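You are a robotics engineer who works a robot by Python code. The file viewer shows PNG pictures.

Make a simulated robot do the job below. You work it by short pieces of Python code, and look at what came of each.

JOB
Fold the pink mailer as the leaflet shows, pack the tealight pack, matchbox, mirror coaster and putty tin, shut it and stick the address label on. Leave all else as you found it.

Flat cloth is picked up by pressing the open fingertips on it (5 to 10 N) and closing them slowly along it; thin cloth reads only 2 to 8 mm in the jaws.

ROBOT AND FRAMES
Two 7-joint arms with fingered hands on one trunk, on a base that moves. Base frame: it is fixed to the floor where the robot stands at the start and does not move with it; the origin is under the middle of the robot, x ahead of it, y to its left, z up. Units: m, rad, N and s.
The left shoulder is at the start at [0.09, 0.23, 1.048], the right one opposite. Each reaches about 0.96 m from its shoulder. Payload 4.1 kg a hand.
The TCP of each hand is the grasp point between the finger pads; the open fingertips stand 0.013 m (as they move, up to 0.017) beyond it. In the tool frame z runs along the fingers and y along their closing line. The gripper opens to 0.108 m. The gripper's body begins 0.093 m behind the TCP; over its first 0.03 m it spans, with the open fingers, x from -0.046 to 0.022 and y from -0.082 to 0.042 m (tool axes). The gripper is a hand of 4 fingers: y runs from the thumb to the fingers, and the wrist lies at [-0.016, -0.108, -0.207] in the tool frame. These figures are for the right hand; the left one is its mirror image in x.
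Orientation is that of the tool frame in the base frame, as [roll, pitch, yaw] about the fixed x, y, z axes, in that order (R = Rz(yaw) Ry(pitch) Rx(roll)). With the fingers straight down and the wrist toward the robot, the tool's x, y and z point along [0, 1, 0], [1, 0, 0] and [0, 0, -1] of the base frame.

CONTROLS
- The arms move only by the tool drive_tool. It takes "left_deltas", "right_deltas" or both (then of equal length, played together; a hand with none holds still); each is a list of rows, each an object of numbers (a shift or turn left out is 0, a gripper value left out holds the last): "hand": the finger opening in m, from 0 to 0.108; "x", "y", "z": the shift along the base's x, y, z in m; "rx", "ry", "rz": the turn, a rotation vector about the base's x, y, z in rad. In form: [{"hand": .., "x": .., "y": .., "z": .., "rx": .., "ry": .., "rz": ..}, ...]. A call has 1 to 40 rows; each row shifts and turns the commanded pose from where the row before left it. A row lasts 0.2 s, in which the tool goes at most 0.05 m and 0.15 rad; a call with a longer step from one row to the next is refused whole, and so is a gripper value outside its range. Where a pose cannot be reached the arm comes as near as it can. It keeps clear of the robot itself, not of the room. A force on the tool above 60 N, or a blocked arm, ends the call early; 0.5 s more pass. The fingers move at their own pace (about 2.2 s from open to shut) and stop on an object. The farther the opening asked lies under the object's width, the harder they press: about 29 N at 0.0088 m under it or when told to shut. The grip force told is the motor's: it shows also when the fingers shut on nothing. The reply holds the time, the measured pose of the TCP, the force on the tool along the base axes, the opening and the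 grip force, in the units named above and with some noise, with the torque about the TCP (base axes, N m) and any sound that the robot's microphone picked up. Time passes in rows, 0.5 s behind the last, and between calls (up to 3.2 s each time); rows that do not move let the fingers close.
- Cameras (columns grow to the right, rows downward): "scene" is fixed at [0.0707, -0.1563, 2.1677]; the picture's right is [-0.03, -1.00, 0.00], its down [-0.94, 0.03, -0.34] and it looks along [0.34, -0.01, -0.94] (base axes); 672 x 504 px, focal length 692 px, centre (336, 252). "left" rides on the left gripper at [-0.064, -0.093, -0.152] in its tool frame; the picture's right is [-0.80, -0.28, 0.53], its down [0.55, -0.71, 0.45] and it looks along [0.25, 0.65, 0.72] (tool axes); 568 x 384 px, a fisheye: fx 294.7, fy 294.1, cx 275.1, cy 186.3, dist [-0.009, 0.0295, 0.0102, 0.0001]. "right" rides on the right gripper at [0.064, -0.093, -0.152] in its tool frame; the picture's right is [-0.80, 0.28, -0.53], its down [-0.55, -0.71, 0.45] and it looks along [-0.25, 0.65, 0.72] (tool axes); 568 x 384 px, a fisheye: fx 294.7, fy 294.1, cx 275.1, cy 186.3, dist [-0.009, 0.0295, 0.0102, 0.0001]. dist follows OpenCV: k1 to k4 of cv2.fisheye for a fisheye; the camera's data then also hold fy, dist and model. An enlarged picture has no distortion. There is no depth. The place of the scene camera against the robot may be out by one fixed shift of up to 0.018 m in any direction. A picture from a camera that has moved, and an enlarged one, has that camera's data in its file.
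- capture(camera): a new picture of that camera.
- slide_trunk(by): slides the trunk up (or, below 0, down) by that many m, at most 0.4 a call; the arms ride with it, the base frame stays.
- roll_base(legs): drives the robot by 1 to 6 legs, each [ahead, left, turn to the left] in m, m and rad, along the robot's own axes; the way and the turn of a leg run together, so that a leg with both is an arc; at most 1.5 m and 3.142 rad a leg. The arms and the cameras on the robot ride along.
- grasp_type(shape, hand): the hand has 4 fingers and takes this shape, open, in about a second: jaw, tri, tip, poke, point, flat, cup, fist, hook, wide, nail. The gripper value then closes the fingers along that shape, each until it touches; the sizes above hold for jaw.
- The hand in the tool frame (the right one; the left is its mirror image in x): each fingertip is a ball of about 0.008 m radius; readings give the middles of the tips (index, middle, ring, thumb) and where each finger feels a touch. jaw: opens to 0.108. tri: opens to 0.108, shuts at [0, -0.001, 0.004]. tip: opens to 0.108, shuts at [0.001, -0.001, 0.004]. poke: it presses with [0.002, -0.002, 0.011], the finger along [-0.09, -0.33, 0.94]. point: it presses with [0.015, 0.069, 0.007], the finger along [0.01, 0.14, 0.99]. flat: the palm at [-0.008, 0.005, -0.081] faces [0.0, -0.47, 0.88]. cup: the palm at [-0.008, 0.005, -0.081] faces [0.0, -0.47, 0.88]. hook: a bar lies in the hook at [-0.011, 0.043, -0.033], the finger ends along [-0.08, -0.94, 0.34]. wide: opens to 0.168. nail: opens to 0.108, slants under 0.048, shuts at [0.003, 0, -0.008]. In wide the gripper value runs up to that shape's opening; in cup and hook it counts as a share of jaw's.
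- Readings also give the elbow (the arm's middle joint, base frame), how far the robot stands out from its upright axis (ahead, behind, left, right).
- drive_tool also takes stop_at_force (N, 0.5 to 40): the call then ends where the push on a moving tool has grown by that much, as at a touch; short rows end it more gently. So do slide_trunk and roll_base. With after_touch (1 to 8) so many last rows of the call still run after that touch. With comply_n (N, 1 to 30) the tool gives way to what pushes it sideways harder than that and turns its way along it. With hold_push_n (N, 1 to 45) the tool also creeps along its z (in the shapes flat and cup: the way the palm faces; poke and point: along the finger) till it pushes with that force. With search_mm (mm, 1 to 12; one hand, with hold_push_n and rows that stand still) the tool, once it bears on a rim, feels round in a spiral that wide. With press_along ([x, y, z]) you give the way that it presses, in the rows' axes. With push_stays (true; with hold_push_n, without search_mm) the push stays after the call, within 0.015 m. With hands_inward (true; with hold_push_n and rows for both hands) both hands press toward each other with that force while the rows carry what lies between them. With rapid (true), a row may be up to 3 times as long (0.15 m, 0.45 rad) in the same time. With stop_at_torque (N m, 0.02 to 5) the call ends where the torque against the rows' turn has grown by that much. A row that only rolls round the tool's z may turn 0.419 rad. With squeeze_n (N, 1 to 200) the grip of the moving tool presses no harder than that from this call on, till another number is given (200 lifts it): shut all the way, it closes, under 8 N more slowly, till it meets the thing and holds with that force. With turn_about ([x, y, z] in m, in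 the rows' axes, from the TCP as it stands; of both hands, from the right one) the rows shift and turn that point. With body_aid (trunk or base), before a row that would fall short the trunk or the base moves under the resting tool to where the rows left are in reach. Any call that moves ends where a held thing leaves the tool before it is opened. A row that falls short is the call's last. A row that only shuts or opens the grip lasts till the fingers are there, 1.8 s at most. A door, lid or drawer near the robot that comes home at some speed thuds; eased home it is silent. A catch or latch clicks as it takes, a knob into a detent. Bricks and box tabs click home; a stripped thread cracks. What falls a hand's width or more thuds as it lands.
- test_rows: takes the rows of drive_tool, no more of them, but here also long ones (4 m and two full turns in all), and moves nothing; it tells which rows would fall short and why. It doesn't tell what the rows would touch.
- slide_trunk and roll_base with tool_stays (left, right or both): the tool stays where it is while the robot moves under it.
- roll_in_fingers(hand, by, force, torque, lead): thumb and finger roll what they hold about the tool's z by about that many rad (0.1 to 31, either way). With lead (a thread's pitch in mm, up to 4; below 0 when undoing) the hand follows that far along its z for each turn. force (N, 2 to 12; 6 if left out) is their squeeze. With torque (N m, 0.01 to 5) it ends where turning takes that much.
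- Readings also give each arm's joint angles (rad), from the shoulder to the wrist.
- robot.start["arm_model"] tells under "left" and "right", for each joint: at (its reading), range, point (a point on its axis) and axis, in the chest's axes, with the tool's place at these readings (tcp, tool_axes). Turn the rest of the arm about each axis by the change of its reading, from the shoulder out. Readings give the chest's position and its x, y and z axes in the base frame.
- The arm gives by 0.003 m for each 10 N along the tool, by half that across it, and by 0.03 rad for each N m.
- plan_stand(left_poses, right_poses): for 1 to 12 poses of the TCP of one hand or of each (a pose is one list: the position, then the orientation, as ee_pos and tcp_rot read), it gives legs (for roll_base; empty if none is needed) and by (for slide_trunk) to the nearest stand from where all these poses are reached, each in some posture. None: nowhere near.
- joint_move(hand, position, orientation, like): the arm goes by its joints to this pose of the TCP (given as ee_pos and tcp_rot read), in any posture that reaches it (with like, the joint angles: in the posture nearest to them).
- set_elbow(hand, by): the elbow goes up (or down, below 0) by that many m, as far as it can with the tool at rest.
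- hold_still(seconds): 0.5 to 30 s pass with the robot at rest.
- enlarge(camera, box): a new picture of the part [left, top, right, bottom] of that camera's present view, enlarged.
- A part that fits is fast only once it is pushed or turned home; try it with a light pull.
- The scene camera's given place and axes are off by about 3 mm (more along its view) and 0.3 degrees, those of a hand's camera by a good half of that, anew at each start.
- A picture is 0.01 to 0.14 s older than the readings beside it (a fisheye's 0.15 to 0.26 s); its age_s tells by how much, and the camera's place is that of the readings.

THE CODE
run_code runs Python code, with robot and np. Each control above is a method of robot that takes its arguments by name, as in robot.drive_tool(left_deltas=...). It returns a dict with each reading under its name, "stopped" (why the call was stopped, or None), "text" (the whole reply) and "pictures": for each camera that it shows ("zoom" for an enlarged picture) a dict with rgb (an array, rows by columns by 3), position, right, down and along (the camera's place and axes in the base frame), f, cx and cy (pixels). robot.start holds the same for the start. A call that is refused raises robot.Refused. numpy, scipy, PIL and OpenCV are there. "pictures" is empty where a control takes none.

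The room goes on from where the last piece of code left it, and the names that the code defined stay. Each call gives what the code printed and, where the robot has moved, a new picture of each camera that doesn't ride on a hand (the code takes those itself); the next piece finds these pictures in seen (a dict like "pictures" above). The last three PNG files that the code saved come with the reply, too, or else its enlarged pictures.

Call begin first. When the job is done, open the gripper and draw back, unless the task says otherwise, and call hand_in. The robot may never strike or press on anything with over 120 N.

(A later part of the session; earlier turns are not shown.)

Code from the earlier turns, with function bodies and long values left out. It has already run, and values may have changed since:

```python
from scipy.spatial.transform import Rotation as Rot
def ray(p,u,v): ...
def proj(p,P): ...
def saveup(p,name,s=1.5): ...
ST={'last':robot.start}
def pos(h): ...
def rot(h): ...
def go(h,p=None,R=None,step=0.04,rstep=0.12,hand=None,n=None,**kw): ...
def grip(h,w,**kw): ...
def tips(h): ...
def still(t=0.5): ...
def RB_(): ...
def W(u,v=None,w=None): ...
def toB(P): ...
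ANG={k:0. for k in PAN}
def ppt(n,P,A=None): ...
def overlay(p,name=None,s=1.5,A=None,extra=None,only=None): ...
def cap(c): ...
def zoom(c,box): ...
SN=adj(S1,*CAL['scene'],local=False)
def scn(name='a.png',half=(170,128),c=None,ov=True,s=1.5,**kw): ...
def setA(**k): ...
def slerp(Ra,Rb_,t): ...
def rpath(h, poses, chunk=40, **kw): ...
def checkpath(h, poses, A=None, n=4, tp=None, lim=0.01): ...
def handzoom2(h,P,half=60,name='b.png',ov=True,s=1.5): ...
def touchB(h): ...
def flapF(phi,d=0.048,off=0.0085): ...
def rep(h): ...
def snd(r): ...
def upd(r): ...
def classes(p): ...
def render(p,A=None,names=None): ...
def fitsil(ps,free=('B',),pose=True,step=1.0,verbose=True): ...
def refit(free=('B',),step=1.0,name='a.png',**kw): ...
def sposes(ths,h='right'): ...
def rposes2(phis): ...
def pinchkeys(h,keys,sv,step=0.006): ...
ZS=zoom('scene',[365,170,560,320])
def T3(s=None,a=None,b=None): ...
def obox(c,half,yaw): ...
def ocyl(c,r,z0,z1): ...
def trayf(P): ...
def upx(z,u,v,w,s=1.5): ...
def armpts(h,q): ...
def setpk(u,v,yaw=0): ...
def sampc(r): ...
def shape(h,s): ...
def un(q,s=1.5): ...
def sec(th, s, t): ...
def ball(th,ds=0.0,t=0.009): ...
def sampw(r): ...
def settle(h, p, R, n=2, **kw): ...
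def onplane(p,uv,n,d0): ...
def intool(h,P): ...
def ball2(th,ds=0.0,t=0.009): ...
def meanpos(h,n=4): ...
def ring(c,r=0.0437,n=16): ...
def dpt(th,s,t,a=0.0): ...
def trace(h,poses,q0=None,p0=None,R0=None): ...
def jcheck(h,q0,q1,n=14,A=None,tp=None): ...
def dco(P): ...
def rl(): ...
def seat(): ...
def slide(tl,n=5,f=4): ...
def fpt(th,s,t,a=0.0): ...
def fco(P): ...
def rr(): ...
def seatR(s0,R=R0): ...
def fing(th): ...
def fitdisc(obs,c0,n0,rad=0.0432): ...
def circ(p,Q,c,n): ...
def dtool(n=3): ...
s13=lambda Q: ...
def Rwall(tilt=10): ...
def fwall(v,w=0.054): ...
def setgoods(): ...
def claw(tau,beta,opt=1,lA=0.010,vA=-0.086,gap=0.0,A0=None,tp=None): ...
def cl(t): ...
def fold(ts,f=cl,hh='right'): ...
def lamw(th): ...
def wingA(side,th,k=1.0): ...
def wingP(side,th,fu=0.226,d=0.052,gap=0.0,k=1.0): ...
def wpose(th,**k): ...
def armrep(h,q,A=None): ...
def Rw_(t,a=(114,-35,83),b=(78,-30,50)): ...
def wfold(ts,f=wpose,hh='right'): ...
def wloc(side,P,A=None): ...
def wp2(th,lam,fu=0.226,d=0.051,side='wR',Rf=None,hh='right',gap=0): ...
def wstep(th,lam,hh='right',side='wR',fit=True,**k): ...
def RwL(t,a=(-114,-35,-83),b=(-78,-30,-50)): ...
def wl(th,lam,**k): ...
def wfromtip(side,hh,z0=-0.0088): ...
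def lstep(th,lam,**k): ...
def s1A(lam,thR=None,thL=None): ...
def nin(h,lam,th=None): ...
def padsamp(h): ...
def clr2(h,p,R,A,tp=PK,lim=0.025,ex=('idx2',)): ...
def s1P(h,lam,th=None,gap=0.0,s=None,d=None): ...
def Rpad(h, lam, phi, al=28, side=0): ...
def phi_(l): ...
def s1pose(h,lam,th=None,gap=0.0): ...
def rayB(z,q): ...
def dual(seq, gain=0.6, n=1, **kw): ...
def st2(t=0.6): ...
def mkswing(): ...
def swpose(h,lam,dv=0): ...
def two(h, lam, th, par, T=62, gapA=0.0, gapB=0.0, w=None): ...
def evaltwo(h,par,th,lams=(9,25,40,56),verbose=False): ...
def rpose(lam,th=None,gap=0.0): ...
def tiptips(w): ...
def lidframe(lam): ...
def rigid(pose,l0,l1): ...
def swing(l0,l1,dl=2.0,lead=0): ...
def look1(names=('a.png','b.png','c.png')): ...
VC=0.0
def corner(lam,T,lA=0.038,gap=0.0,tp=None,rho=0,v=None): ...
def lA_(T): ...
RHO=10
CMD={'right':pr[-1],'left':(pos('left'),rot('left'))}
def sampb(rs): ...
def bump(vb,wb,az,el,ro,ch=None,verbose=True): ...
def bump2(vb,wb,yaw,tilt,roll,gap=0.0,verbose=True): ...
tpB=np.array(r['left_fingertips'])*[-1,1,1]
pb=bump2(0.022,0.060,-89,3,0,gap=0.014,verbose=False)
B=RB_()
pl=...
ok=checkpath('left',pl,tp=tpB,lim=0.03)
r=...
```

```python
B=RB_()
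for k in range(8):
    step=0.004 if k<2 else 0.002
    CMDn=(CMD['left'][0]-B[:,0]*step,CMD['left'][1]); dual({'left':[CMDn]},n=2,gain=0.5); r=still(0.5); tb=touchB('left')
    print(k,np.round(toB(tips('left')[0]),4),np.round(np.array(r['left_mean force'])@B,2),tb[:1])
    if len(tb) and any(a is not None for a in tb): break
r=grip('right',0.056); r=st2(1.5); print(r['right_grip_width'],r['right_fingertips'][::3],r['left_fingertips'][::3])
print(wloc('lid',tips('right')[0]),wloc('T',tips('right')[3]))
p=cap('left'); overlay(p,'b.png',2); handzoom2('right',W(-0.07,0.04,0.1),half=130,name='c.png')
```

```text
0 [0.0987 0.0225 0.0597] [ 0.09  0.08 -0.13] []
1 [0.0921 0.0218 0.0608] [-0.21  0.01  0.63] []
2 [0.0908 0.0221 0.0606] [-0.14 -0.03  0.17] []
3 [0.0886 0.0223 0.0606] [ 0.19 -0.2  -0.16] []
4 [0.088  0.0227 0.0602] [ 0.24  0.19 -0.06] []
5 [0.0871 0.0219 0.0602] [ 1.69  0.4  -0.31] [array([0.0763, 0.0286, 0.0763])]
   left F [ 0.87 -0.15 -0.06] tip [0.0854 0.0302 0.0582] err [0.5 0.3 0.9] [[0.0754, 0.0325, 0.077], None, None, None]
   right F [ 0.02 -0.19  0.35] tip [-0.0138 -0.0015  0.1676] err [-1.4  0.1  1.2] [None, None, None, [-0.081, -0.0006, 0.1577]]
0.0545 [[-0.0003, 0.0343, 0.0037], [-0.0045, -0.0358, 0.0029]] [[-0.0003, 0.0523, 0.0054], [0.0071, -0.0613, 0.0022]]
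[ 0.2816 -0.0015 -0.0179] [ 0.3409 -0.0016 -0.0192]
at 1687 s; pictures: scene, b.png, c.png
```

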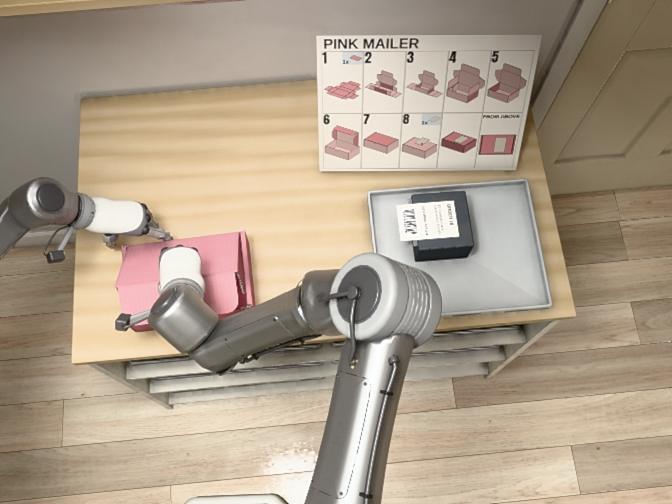

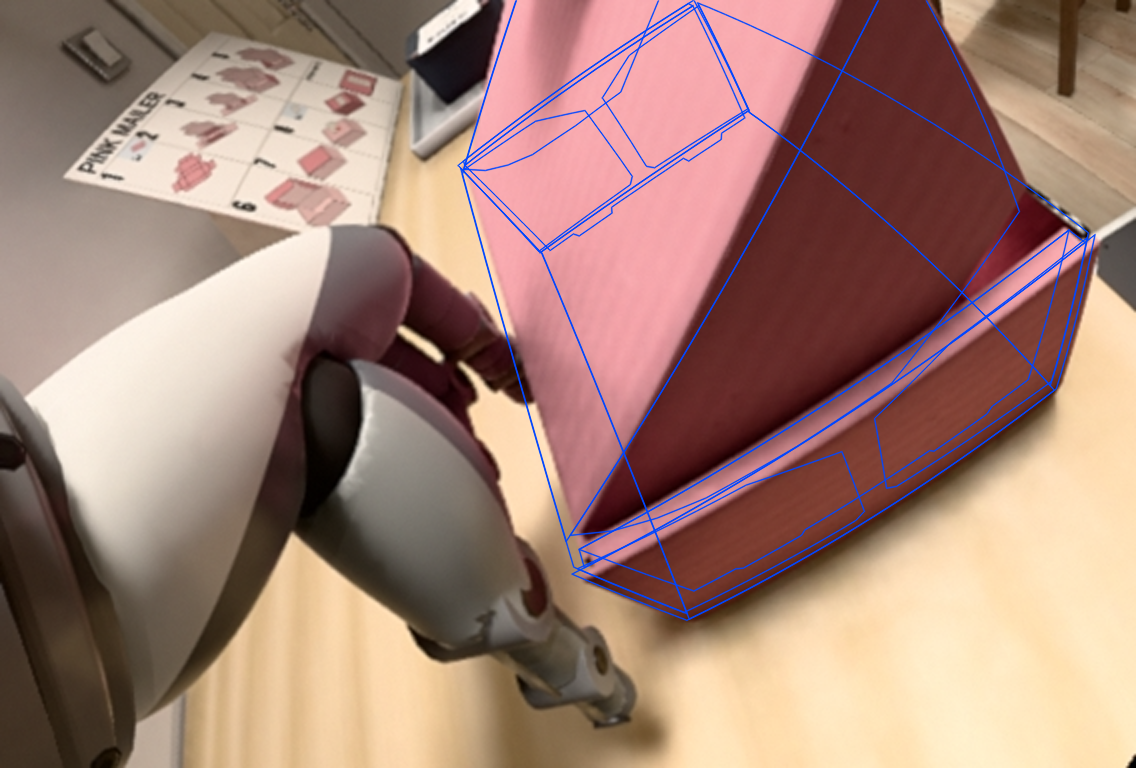

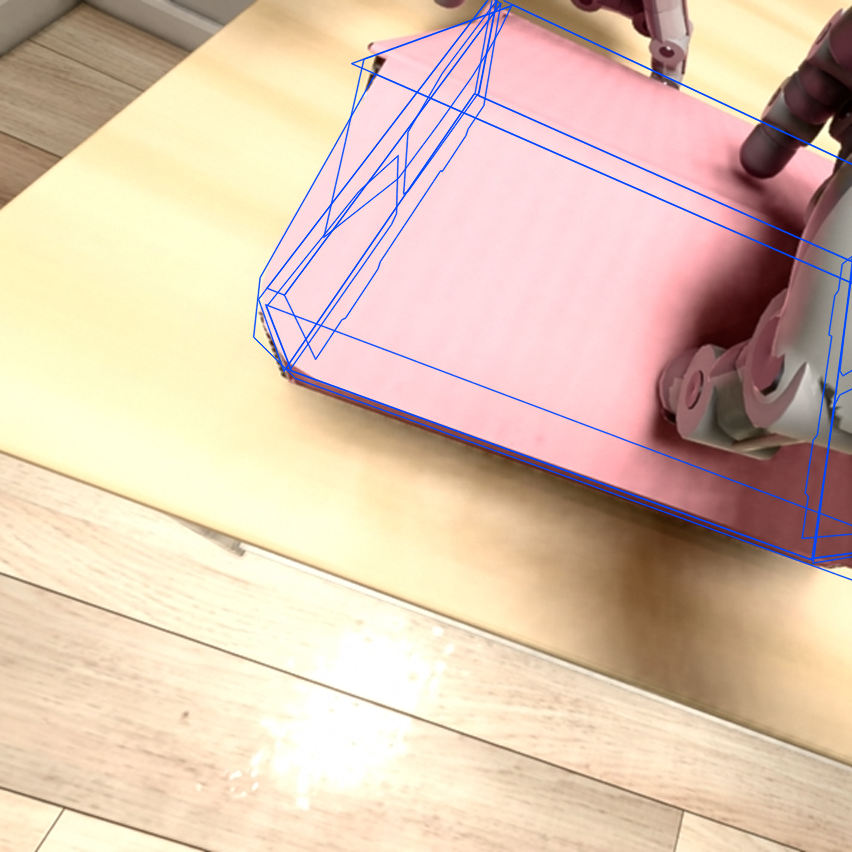

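```python
B=RB_(); dual({'left':[(CMD['left'][0]+B[:,0]*0.006,CMD['left'][1])]},n=2,gain=0.5)
ANG['B']=88.0
def cstep(lam,T,n=4,lA=None,show=True):
    tp=np.array(ST['last']['right_fingertips']); L=np.linalg.norm(tp[0]-tp[3])
    lA=lA or lA_(T)+0.45*(L-0.054)
    c=corner(lam+(90-ANG['B']),T,lA,tp=tp,rho=RHO); print((lam,T),'L %.4f lA %.3f m %.3f'%(L,lA,c[2]))
    dual({'right':[c[0]]},n=n,gain=0.4); r=st2(1.0); ANG.update(lid=lam+(90-ANG['B']),T=T)
    print('   tips',r['right_fingertips'][::3],'idx',wloc('lid',tips('right')[0]),'th',wloc('T',tips('right')[3])); return r
cstep(53,66); cstep(55,78)
def look2():
    scn('a.png',c=W(0.0,0,0.05),half=(110,83)); handzoom2('left',W(-0.07,0.10,0.09),half=70,name='b.png'); handzoom2('right',W(-0.08,0.06,0.09),half=110,name='c.png')
look2()
```

```text
(53, 66) L 0.0702 lA 0.043 m 0.028
   left F [-0.03 -0.07  0.2 ] tip [0.0896 0.0221 0.058 ] err [-1.3 -1.3 -0.8] []
   right F [-0.2  -0.58  1.34] tip [-0.0184  0.0006  0.1571] err [-1.6  0.3 -0.9] [[-0.0221, 0.0003, 0.1519], None, None, [-0.0755, 0.0007, 0.1478]]
   tips [[-0.0004, 0.0294, 0.0035], [-0.0025, -0.0321, 0.0022]] idx [ 0.2807  0.0006 -0.0045] th [ 0.3454  0.0019 -0.0081]
(55, 78) L 0.0615 lA 0.040 m 0.023
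   left F [0.17 0.22 0.19] tip [0.0895 0.022  0.058 ] err [-1.4 -1.4 -0.8] []
   right F [-0.99  0.2   1.42] tip [-0.0153  0.0002  0.1581] err [-1.6  0.5 -0.4] [None, None, None, [-0.0806, -0.0016, 0.1329]]
   tips [[-0.0005, 0.0347, 0.004], [-0.0036, -0.0376, 0.0032]] idx [ 0.2785  0.0002 -0.0115] th [ 0.3515 -0.     -0.0113]
at 1695 s; pictures: scene, a.png, b.png, c.png
```

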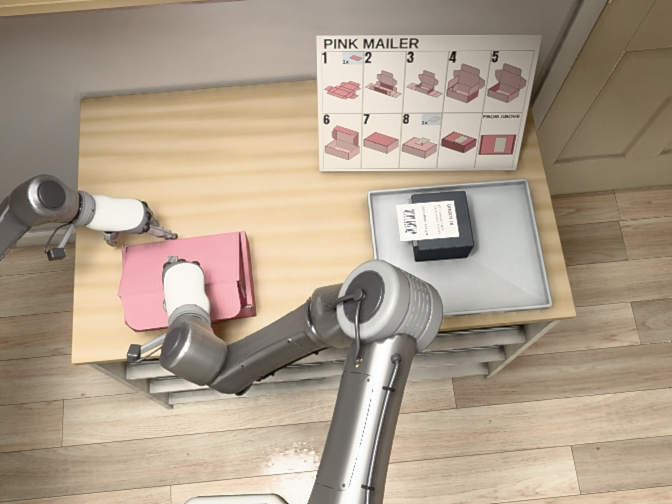

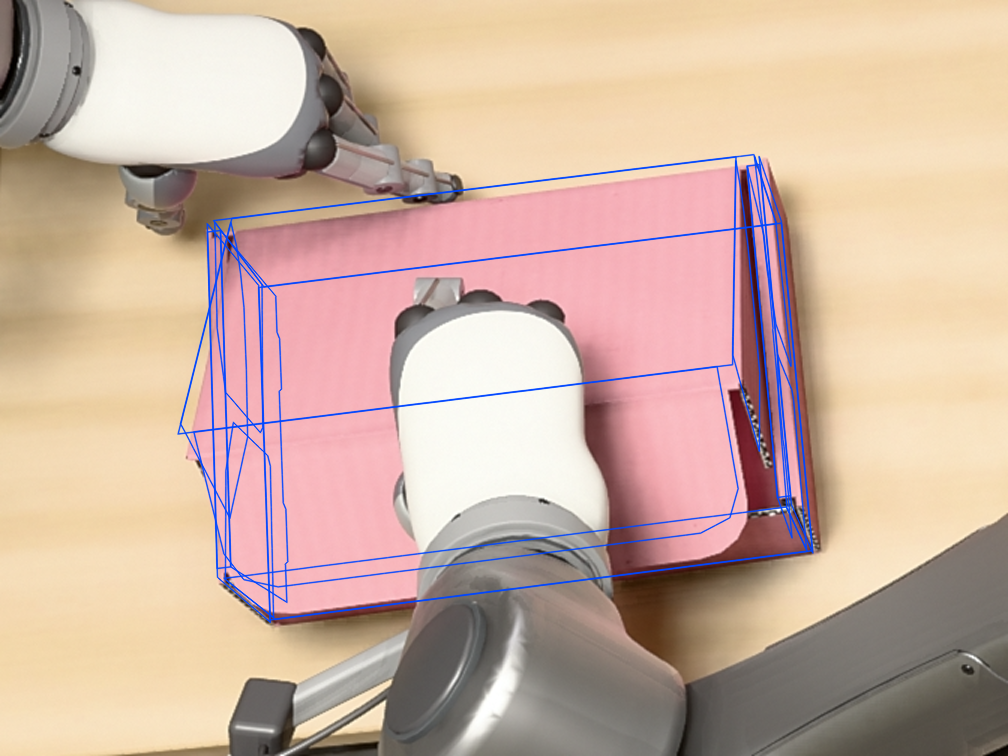

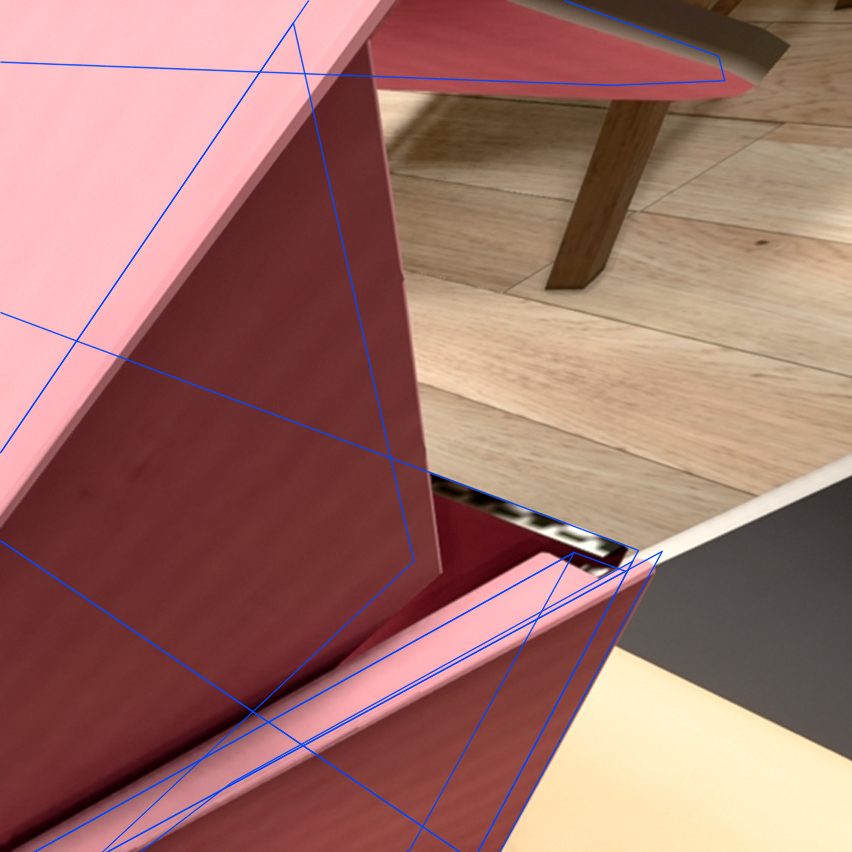

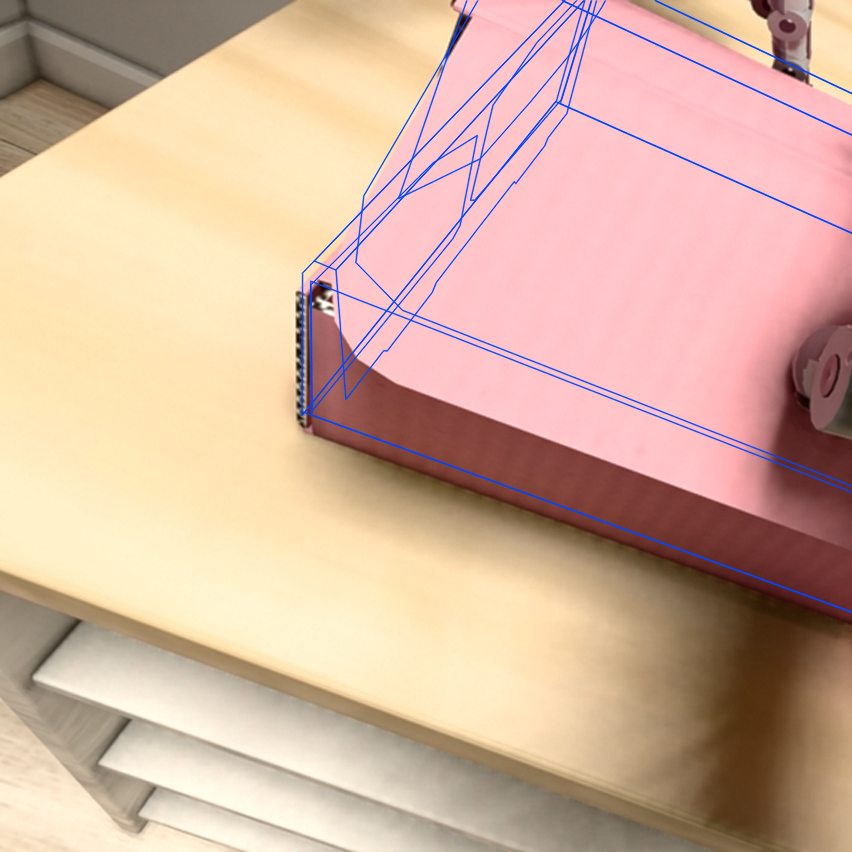

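```python
def fit3(free=('B','lid','T'),pose=True,step=0.4):
    z=scn(name=None,c=W(0.0,0,0.05),half=(110,83),ov=False) if False else zoom('scene',list(np.r_[proj(SN,W(0,0,0.05))[0]-[110,83],proj(SN,W(0,0,0.05))[0]+[110,83]]))
    fitsil(z,free,pose=pose,step=step); overlay(z,'a.png'); setgoods()
    print('abs lid %.1f'%(ANG['lid']+ANG['B']-90),'idx',wloc('lid',tips('right')[0]),'th',wloc('T',tips('right')[3]))
    handzoom2('left',W(-0.07,0.10,0.09),half=70,name='b.png'); handzoom2('right',W(-0.08,0.06,0.09),half=110,name='c.png'); return z
ANG.update(B=92,lid=55,T=72)
z=fit3()
```

```text
sil [0.486  0.1234] 0.1112 {'B': np.float64(92.5), 'lid': np.float64(55.9), 'T': np.float64(73.1)}
abs lid 58.5 idx [ 0.2714  0.0023 -0.0228] th [ 0.3376  0.0026 -0.0076]
at 1695 s; pictures: a.png, b.png, c.png
```

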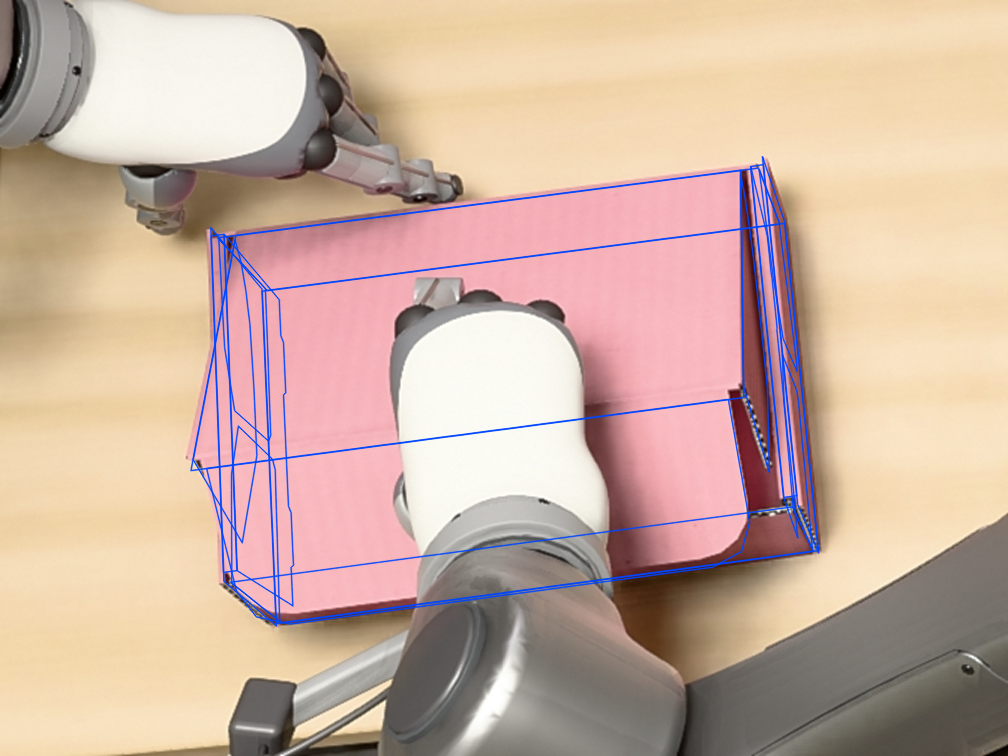

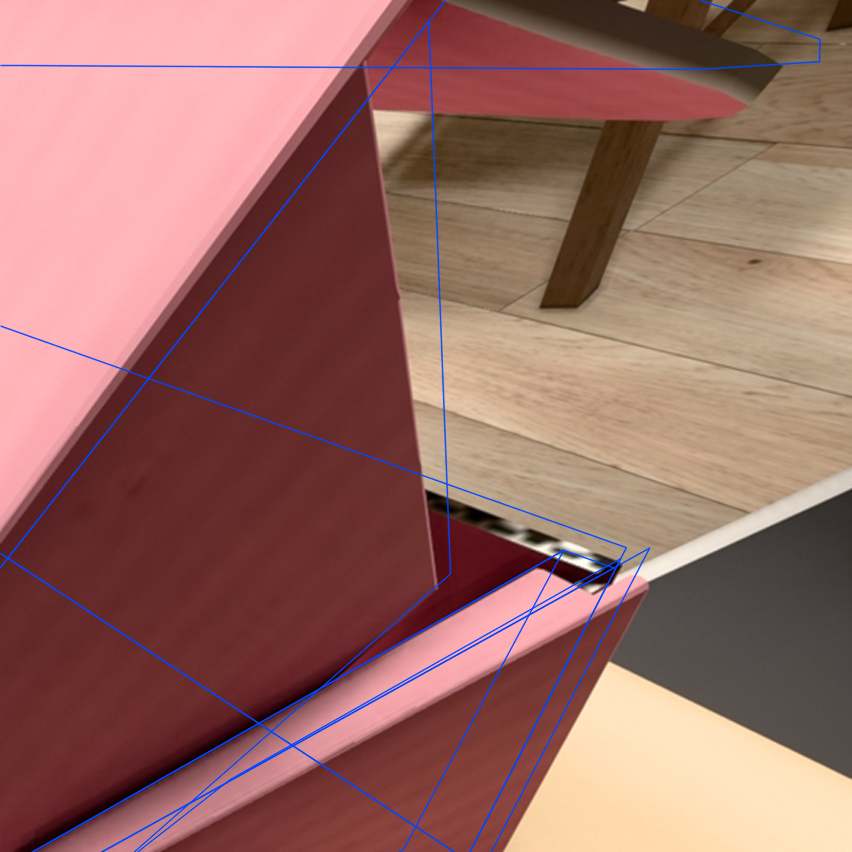

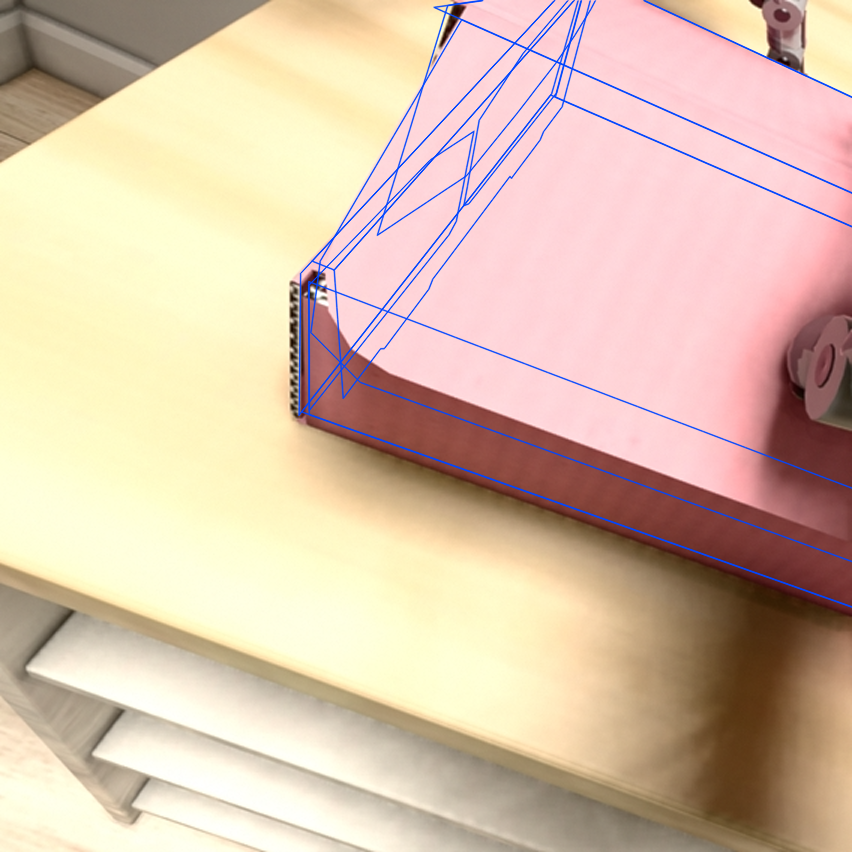

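```python
def tpose(lam,T,lA,gI=0.006,tp=None):
    tp=np.array(ST['last']['right_fingertips']) if tp is None else tp
    A=setA(lid=lam+90-ANG['B'],T=T); L=np.linalg.norm(tp[0]-tp[3]); PA=ppt('T',[0.3043+lA,VC,-0.009],A)
    ms=np.linspace(0,0.09,451); PBs=ppt('lid',np.c_[0.3043-ms,ms*0+VC,ms*0-0.009-gI],A); i=np.abs(np.linalg.norm(PBs-PA,axis=1)-L).argmin(); PB=PBs[i]
    y=(PB-PA)/np.linalg.norm(PB-PA); x=RB_()[:,1]; z=np.cross(x,y); R=np.c_[x,y,z]; R=Rot.from_rotvec(y*np.radians(RHO)).as_matrix()@R
    R=R@Rot.align_vectors([[0,1,0]],[tp[0]-tp[3]])[0].as_matrix()
    return (PA-R@tp[3],R),A,ms[i]
def tstep(lam,T,lA,gI=0.006,n=5,**kw):
    c=tpose(lam,T,lA,gI); print((lam,T),'m %.3f tilt %.0f'%(c[2],np.degrees(np.arcsin(c[0][1][2,1]))),clr2('right',*c[0],c[1],np.array(ST['last']['right_fingertips']),0.008,('idx2','th2')))
    r=dual({'right':[c[0]]},n=n,gain=0.4,**kw); r=st2(0.8); ANG.update(lid=c[1]['lid'],T=T); print('   tips',r['right_fingertips'][::3]); return r
ANG.update(lid=54.7,T=76); print(wloc('T',tips('right')[3]))
tstep(58,85,0.038); ANG['B']=91; tstep(58,92,0.039)
z=fit3()
```

```text
[ 0.3405  0.0026 -0.0078]
(58, 85) m 0.038 tilt 14 {}
   left F [-0.2  -0.16 -0.45] tip [0.091  0.0235 0.0581] err [-1.3 -1.3 -0.8] []
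   right F [-0.84  0.46  1.37] tip [-0.0139 -0.0016  0.149 ] err [-0.6 -1.4 -0.5] [None, None, None, [-0.0775, -0.0016, 0.1268]]
   tips [[-0.0005, 0.0347, 0.004], [-0.004, -0.0367, 0.0031]]
(58, 92) m 0.039 tilt 18 {}
   left F [ 0.95  0.04 -0.16] tip [0.0917 0.0205 0.0596] err [-1.2 -1.2 -0.9] [[0.081, 0.0281, 0.0761], None, None, None]
   right F [-2.32 -0.44  1.33] tip [-0.0122  0.0009  0.1507] err [-1.7  0.8  1.5] [None, None, None, [-0.0743, 0.0006, 0.1257]]
   tips [[-0.0005, 0.0347, 0.004], [-0.0035, -0.0347, 0.0024]]
sil [0.4925 0.1242] 0.1182 {'B': np.float64(93.6), 'lid': np.float64(58.5), 'T': np.float64(91.3)}
abs lid 62.0 idx [ 0.2691  0.001  -0.022 ] th [ 0.3309  0.0015 -0.0147]
at 1699 s; pictures: scene, a.png, b.png, c.png
```

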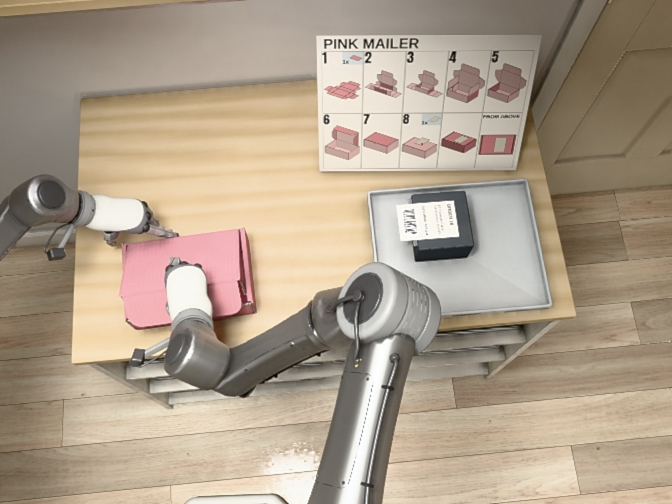

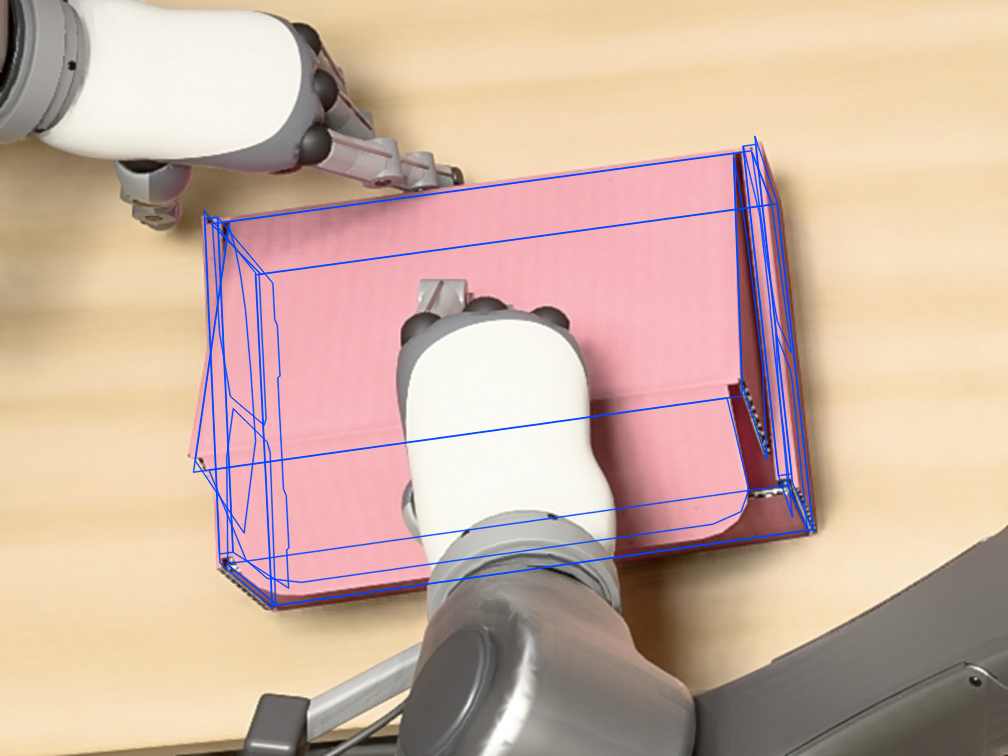

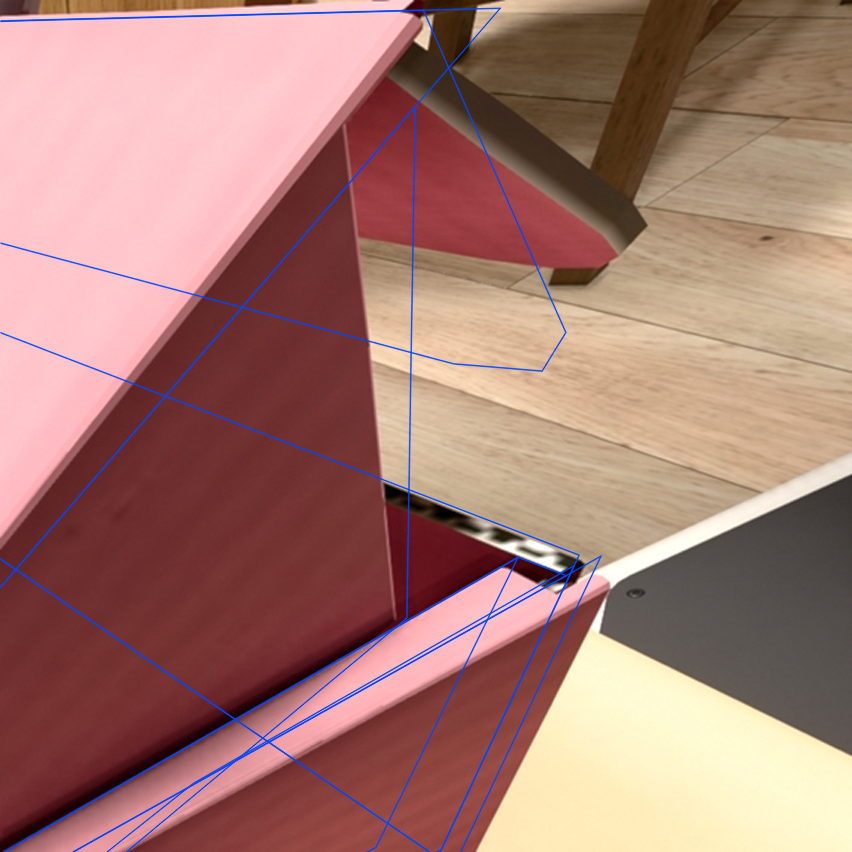

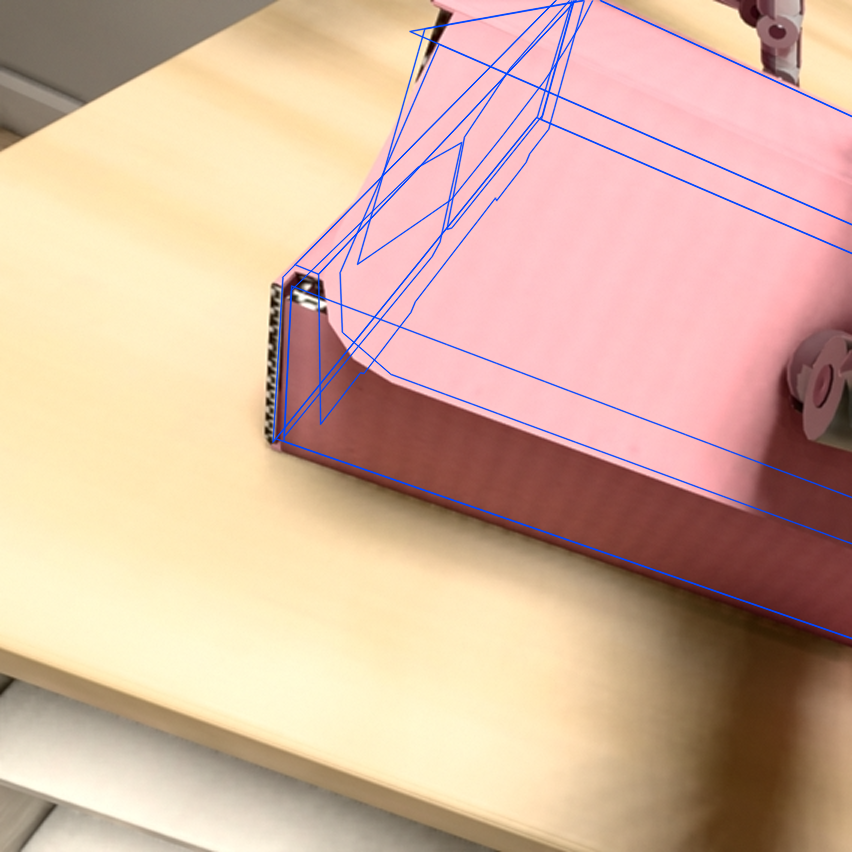

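```python
ANG.update(B=93,lid=56.5,T=88); print('th',wloc('T',tips('right')[3]),'idx',wloc('lid',tips('right')[0]))
CMD['right']=(pos('right'),rot('right'))
lA=float(wloc('T',tips('right')[3])[0]-0.3043)
r=tstep(59.5,94,lA+0.001,gI=0.001); r=st2(1.5); print(r['right_fingertips'][::3],'th',wloc('T',tips('right')[3]),'idx',wloc('lid',tips('right')[0]))
look2()
```

```text
th [ 0.3393  0.0015 -0.0122] idx [ 0.2706  0.001  -0.0165]
(59.5, 94) m 0.045 tilt 12 {}
   left F [ 1.59 -0.34  0.  ] tip [0.085  0.0212 0.0597] err [-1.1 -1.8 -0.5] [[0.0762, 0.0288, 0.0767], None, None, None]
   right F [-2.79  0.61  1.8 ] tip [-0.0119 -0.0022  0.1377] err [ 0.3 -2.  -1.6] [None, None, None, [-0.075, -0.0012, 0.1206]]
   tips [[-0.0005, 0.0347, 0.004], [-0.0033, -0.036, 0.0028]]
   left F [2.35 0.01 0.11] tip [0.087  0.0216 0.0601] err [-0.1 -0.2 -0.3] [[0.0774, 0.0283, 0.0763], None, None, None]
   right F [-3.41  0.35  1.78] tip [-0.012  -0.002   0.1375] err [ 0.2 -1.9 -1.8] [None, None, None, [-0.0744, -0.0019, 0.1203]]
[[-0.0005, 0.0347, 0.004], [-0.0031, -0.035, 0.004]] th [ 0.3432 -0.001  -0.0072] idx [ 0.2581 -0.002  -0.0085]
at 1703 s; pictures: scene, a.png, b.png, c.png
```

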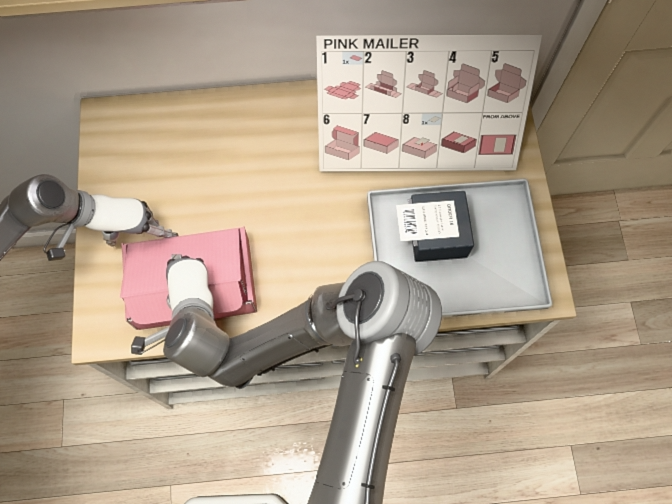

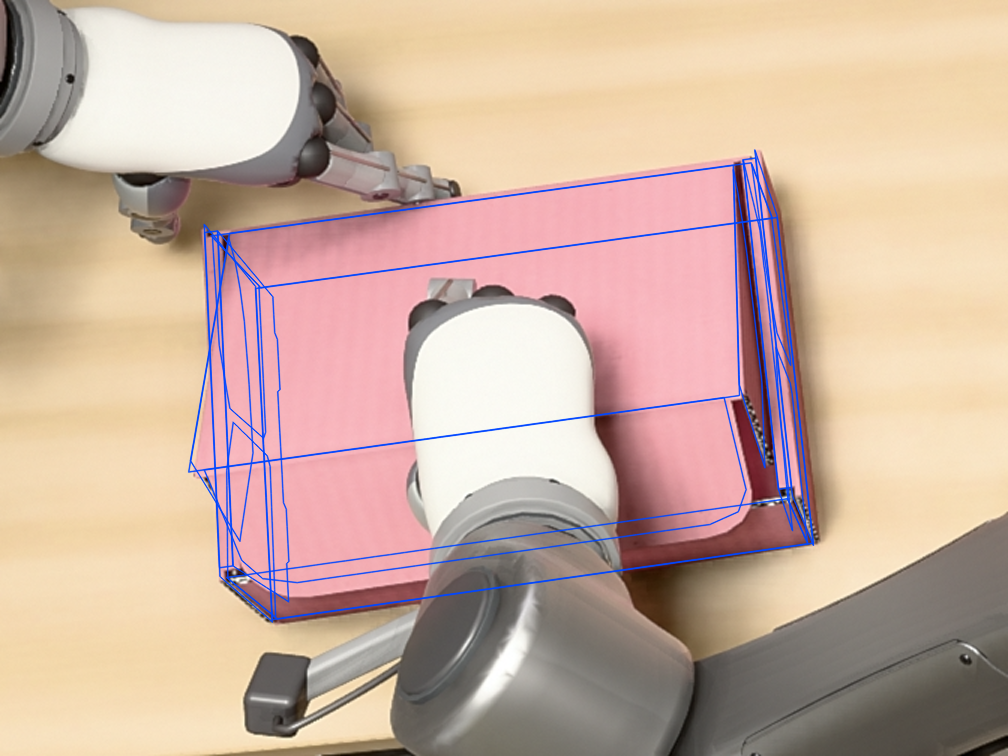

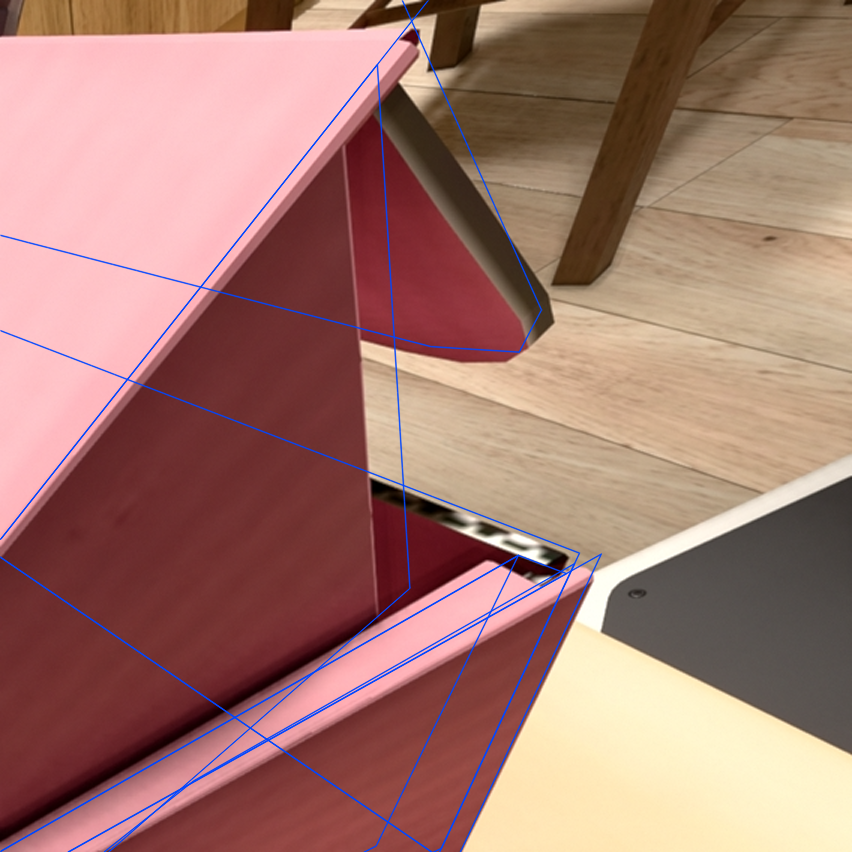

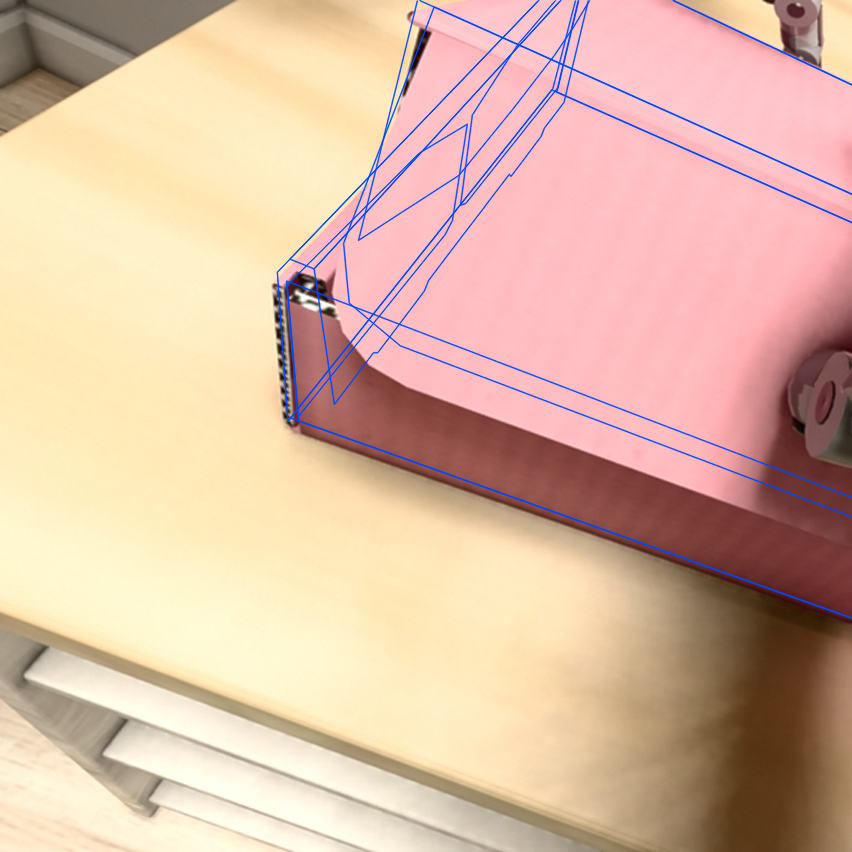

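```python
def look3():
    global ZS,ZL,ZR
    c=proj(SN,W(-0.075,-0.075,0.08))[0]; ZS=zoom('scene',[c[0]-32,c[1]-24,c[0]+32,c[1]+24]); saveup(ZS,'a.png')
    ZL=handzoom2('left',W(-0.075,0.09,0.085),half=50,name='b.png',ov=False); ZR=handzoom2('right',W(-0.08,0.09,0.085),half=50,name='c.png',ov=False)
look3()
def ray2(z,q):
    o,d=ray(z,*un(q)); return toB(o),d@RB_()
def edge_rel(obs):
    # obs: (picture, pixel on the tuck's edge, pixel on the wall's top outer edge); gives the tuck's edge relative to the wall's edge in (u,w)
    Wl=np.array([-0.080,0.0777]); A=[];b=[]
    for z,qt,qw in obs:
        o,dt=ray2(z,qt); _,dw=ray2(z,qw); o=o[[0,2]]; dt=dt[[0,2]]/np.linalg.norm(dt[[0,2]]); dw=dw[[0,2]]/np.linalg.norm(dw[[0,2]])
        nw=np.array([-dw[1],dw[0]]); o=o+nw*(nw@(Wl-o)); n=np.array([-dt[1],dt[0]]); A.append(n); b.append(n@o)
    x,res,_,_=np.linalg.lstsq(np.array(A),np.array(b),rcond=None); return np.round((x-Wl)*1000,1),np.round((np.array(A)@x-b)*1000,1)
```

```text
at 1703 s; pictures: a.png, b.png, c.png
```

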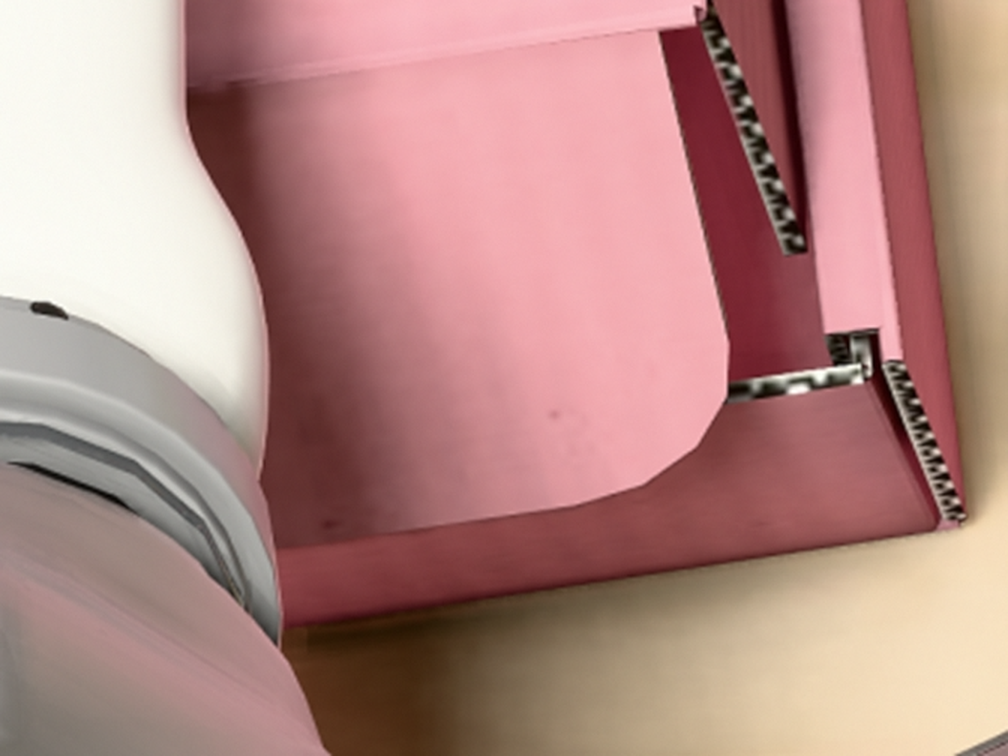

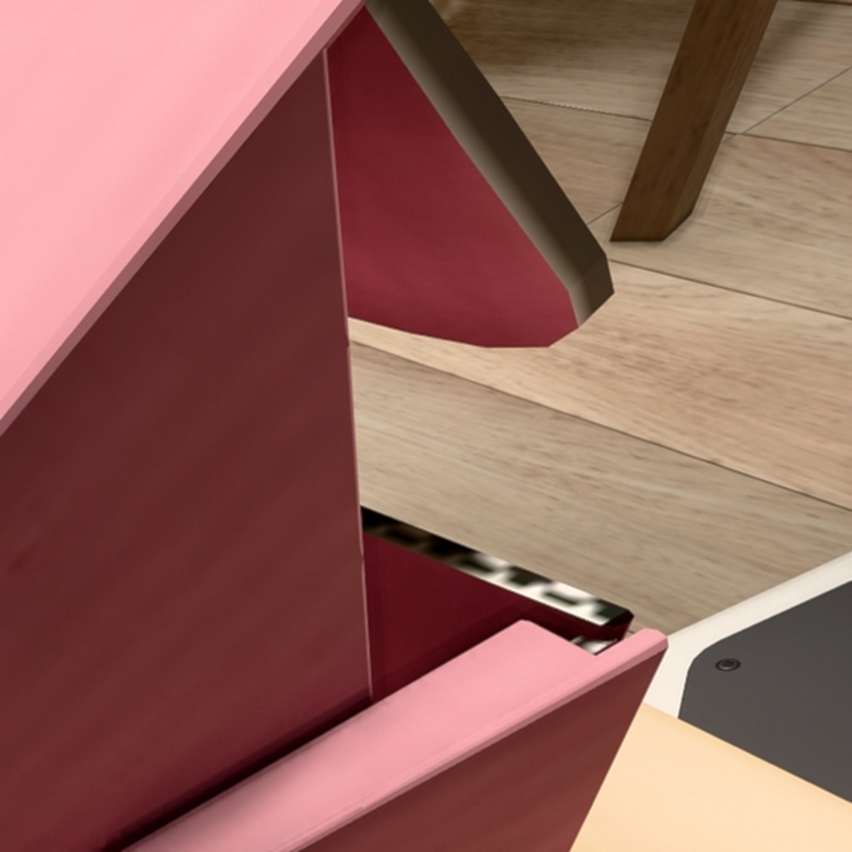

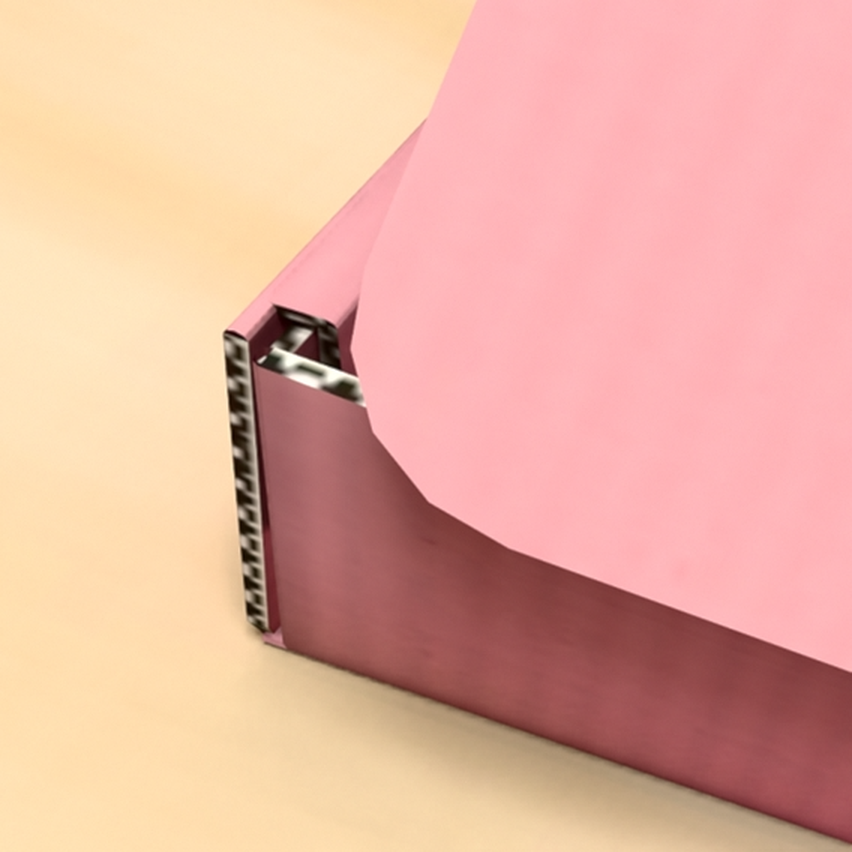

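```python
oS=(ZS,(520,514),(790,394)); oR=(ZR,(600,581),(330,392)); oL=(ZL,(380,326),(480,553))
print(edge_rel([oS,oR]),edge_rel([oS,oR,oL]),edge_rel([oR,oL]))
for z in (ZS,ZR,ZL): print(np.round(toB(z['position']),3))
```

```text
(array([-14.2,  14.6]), array([0., 0.])) (array([-12.2,   8.7]), array([ 0.4, -0.3, -0. ])) (array([-11.9,   8.9]), array([0., 0.]))
[-0.451 -0.225  1.336]
[-0.169  0.042  0.269]
[0.021 0.179 0.201]
at 1703 s; pictures: none, as the robot has not moved
```

```python
def rmove(du,dw,dtilt=0,n=4,about=3,**kw):
    B=RB_(); p,R=CMD['right']; tl=np.array(ST['last']['right_fingertips'][about]); P=p+R@tl+B@[du,0,dw]
    R2=Rot.from_rotvec(-B[:,1]*np.radians(dtilt)).as_matrix()@R
    r0=dual({'right':[(P-R2@tl,R2)]},n=n,gain=0.0,**kw); r=st2(0.8); print('   tips',r['right_fingertips'][::3],'th',np.round(toB(tips('right')[3]),4)); return r0
CMD['right']=(pos('right'),rot('right'))
rmove(0.007,-0.0005); look3()
```

```text
left F [ 3.02  0.97 -0.35] tip [0.0874 0.0212 0.0603] err [ 0.2 -0.7 -0.1] [[0.0777, 0.0282, 0.0766], None, None, None]
   right F [-4.15 -1.17  1.53] tip [-0.004  -0.0019  0.1365] err [ 1.   0.1 -0.4] [None, None, None, [-0.0673, -0.001, 0.1184]]
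   tips [[-0.0005, 0.0347, 0.004], [-0.0028, -0.0361, 0.0034]] th [-0.0733 -0.0007  0.1216]
at 1705 s; pictures: scene, a.png, b.png, c.png
```

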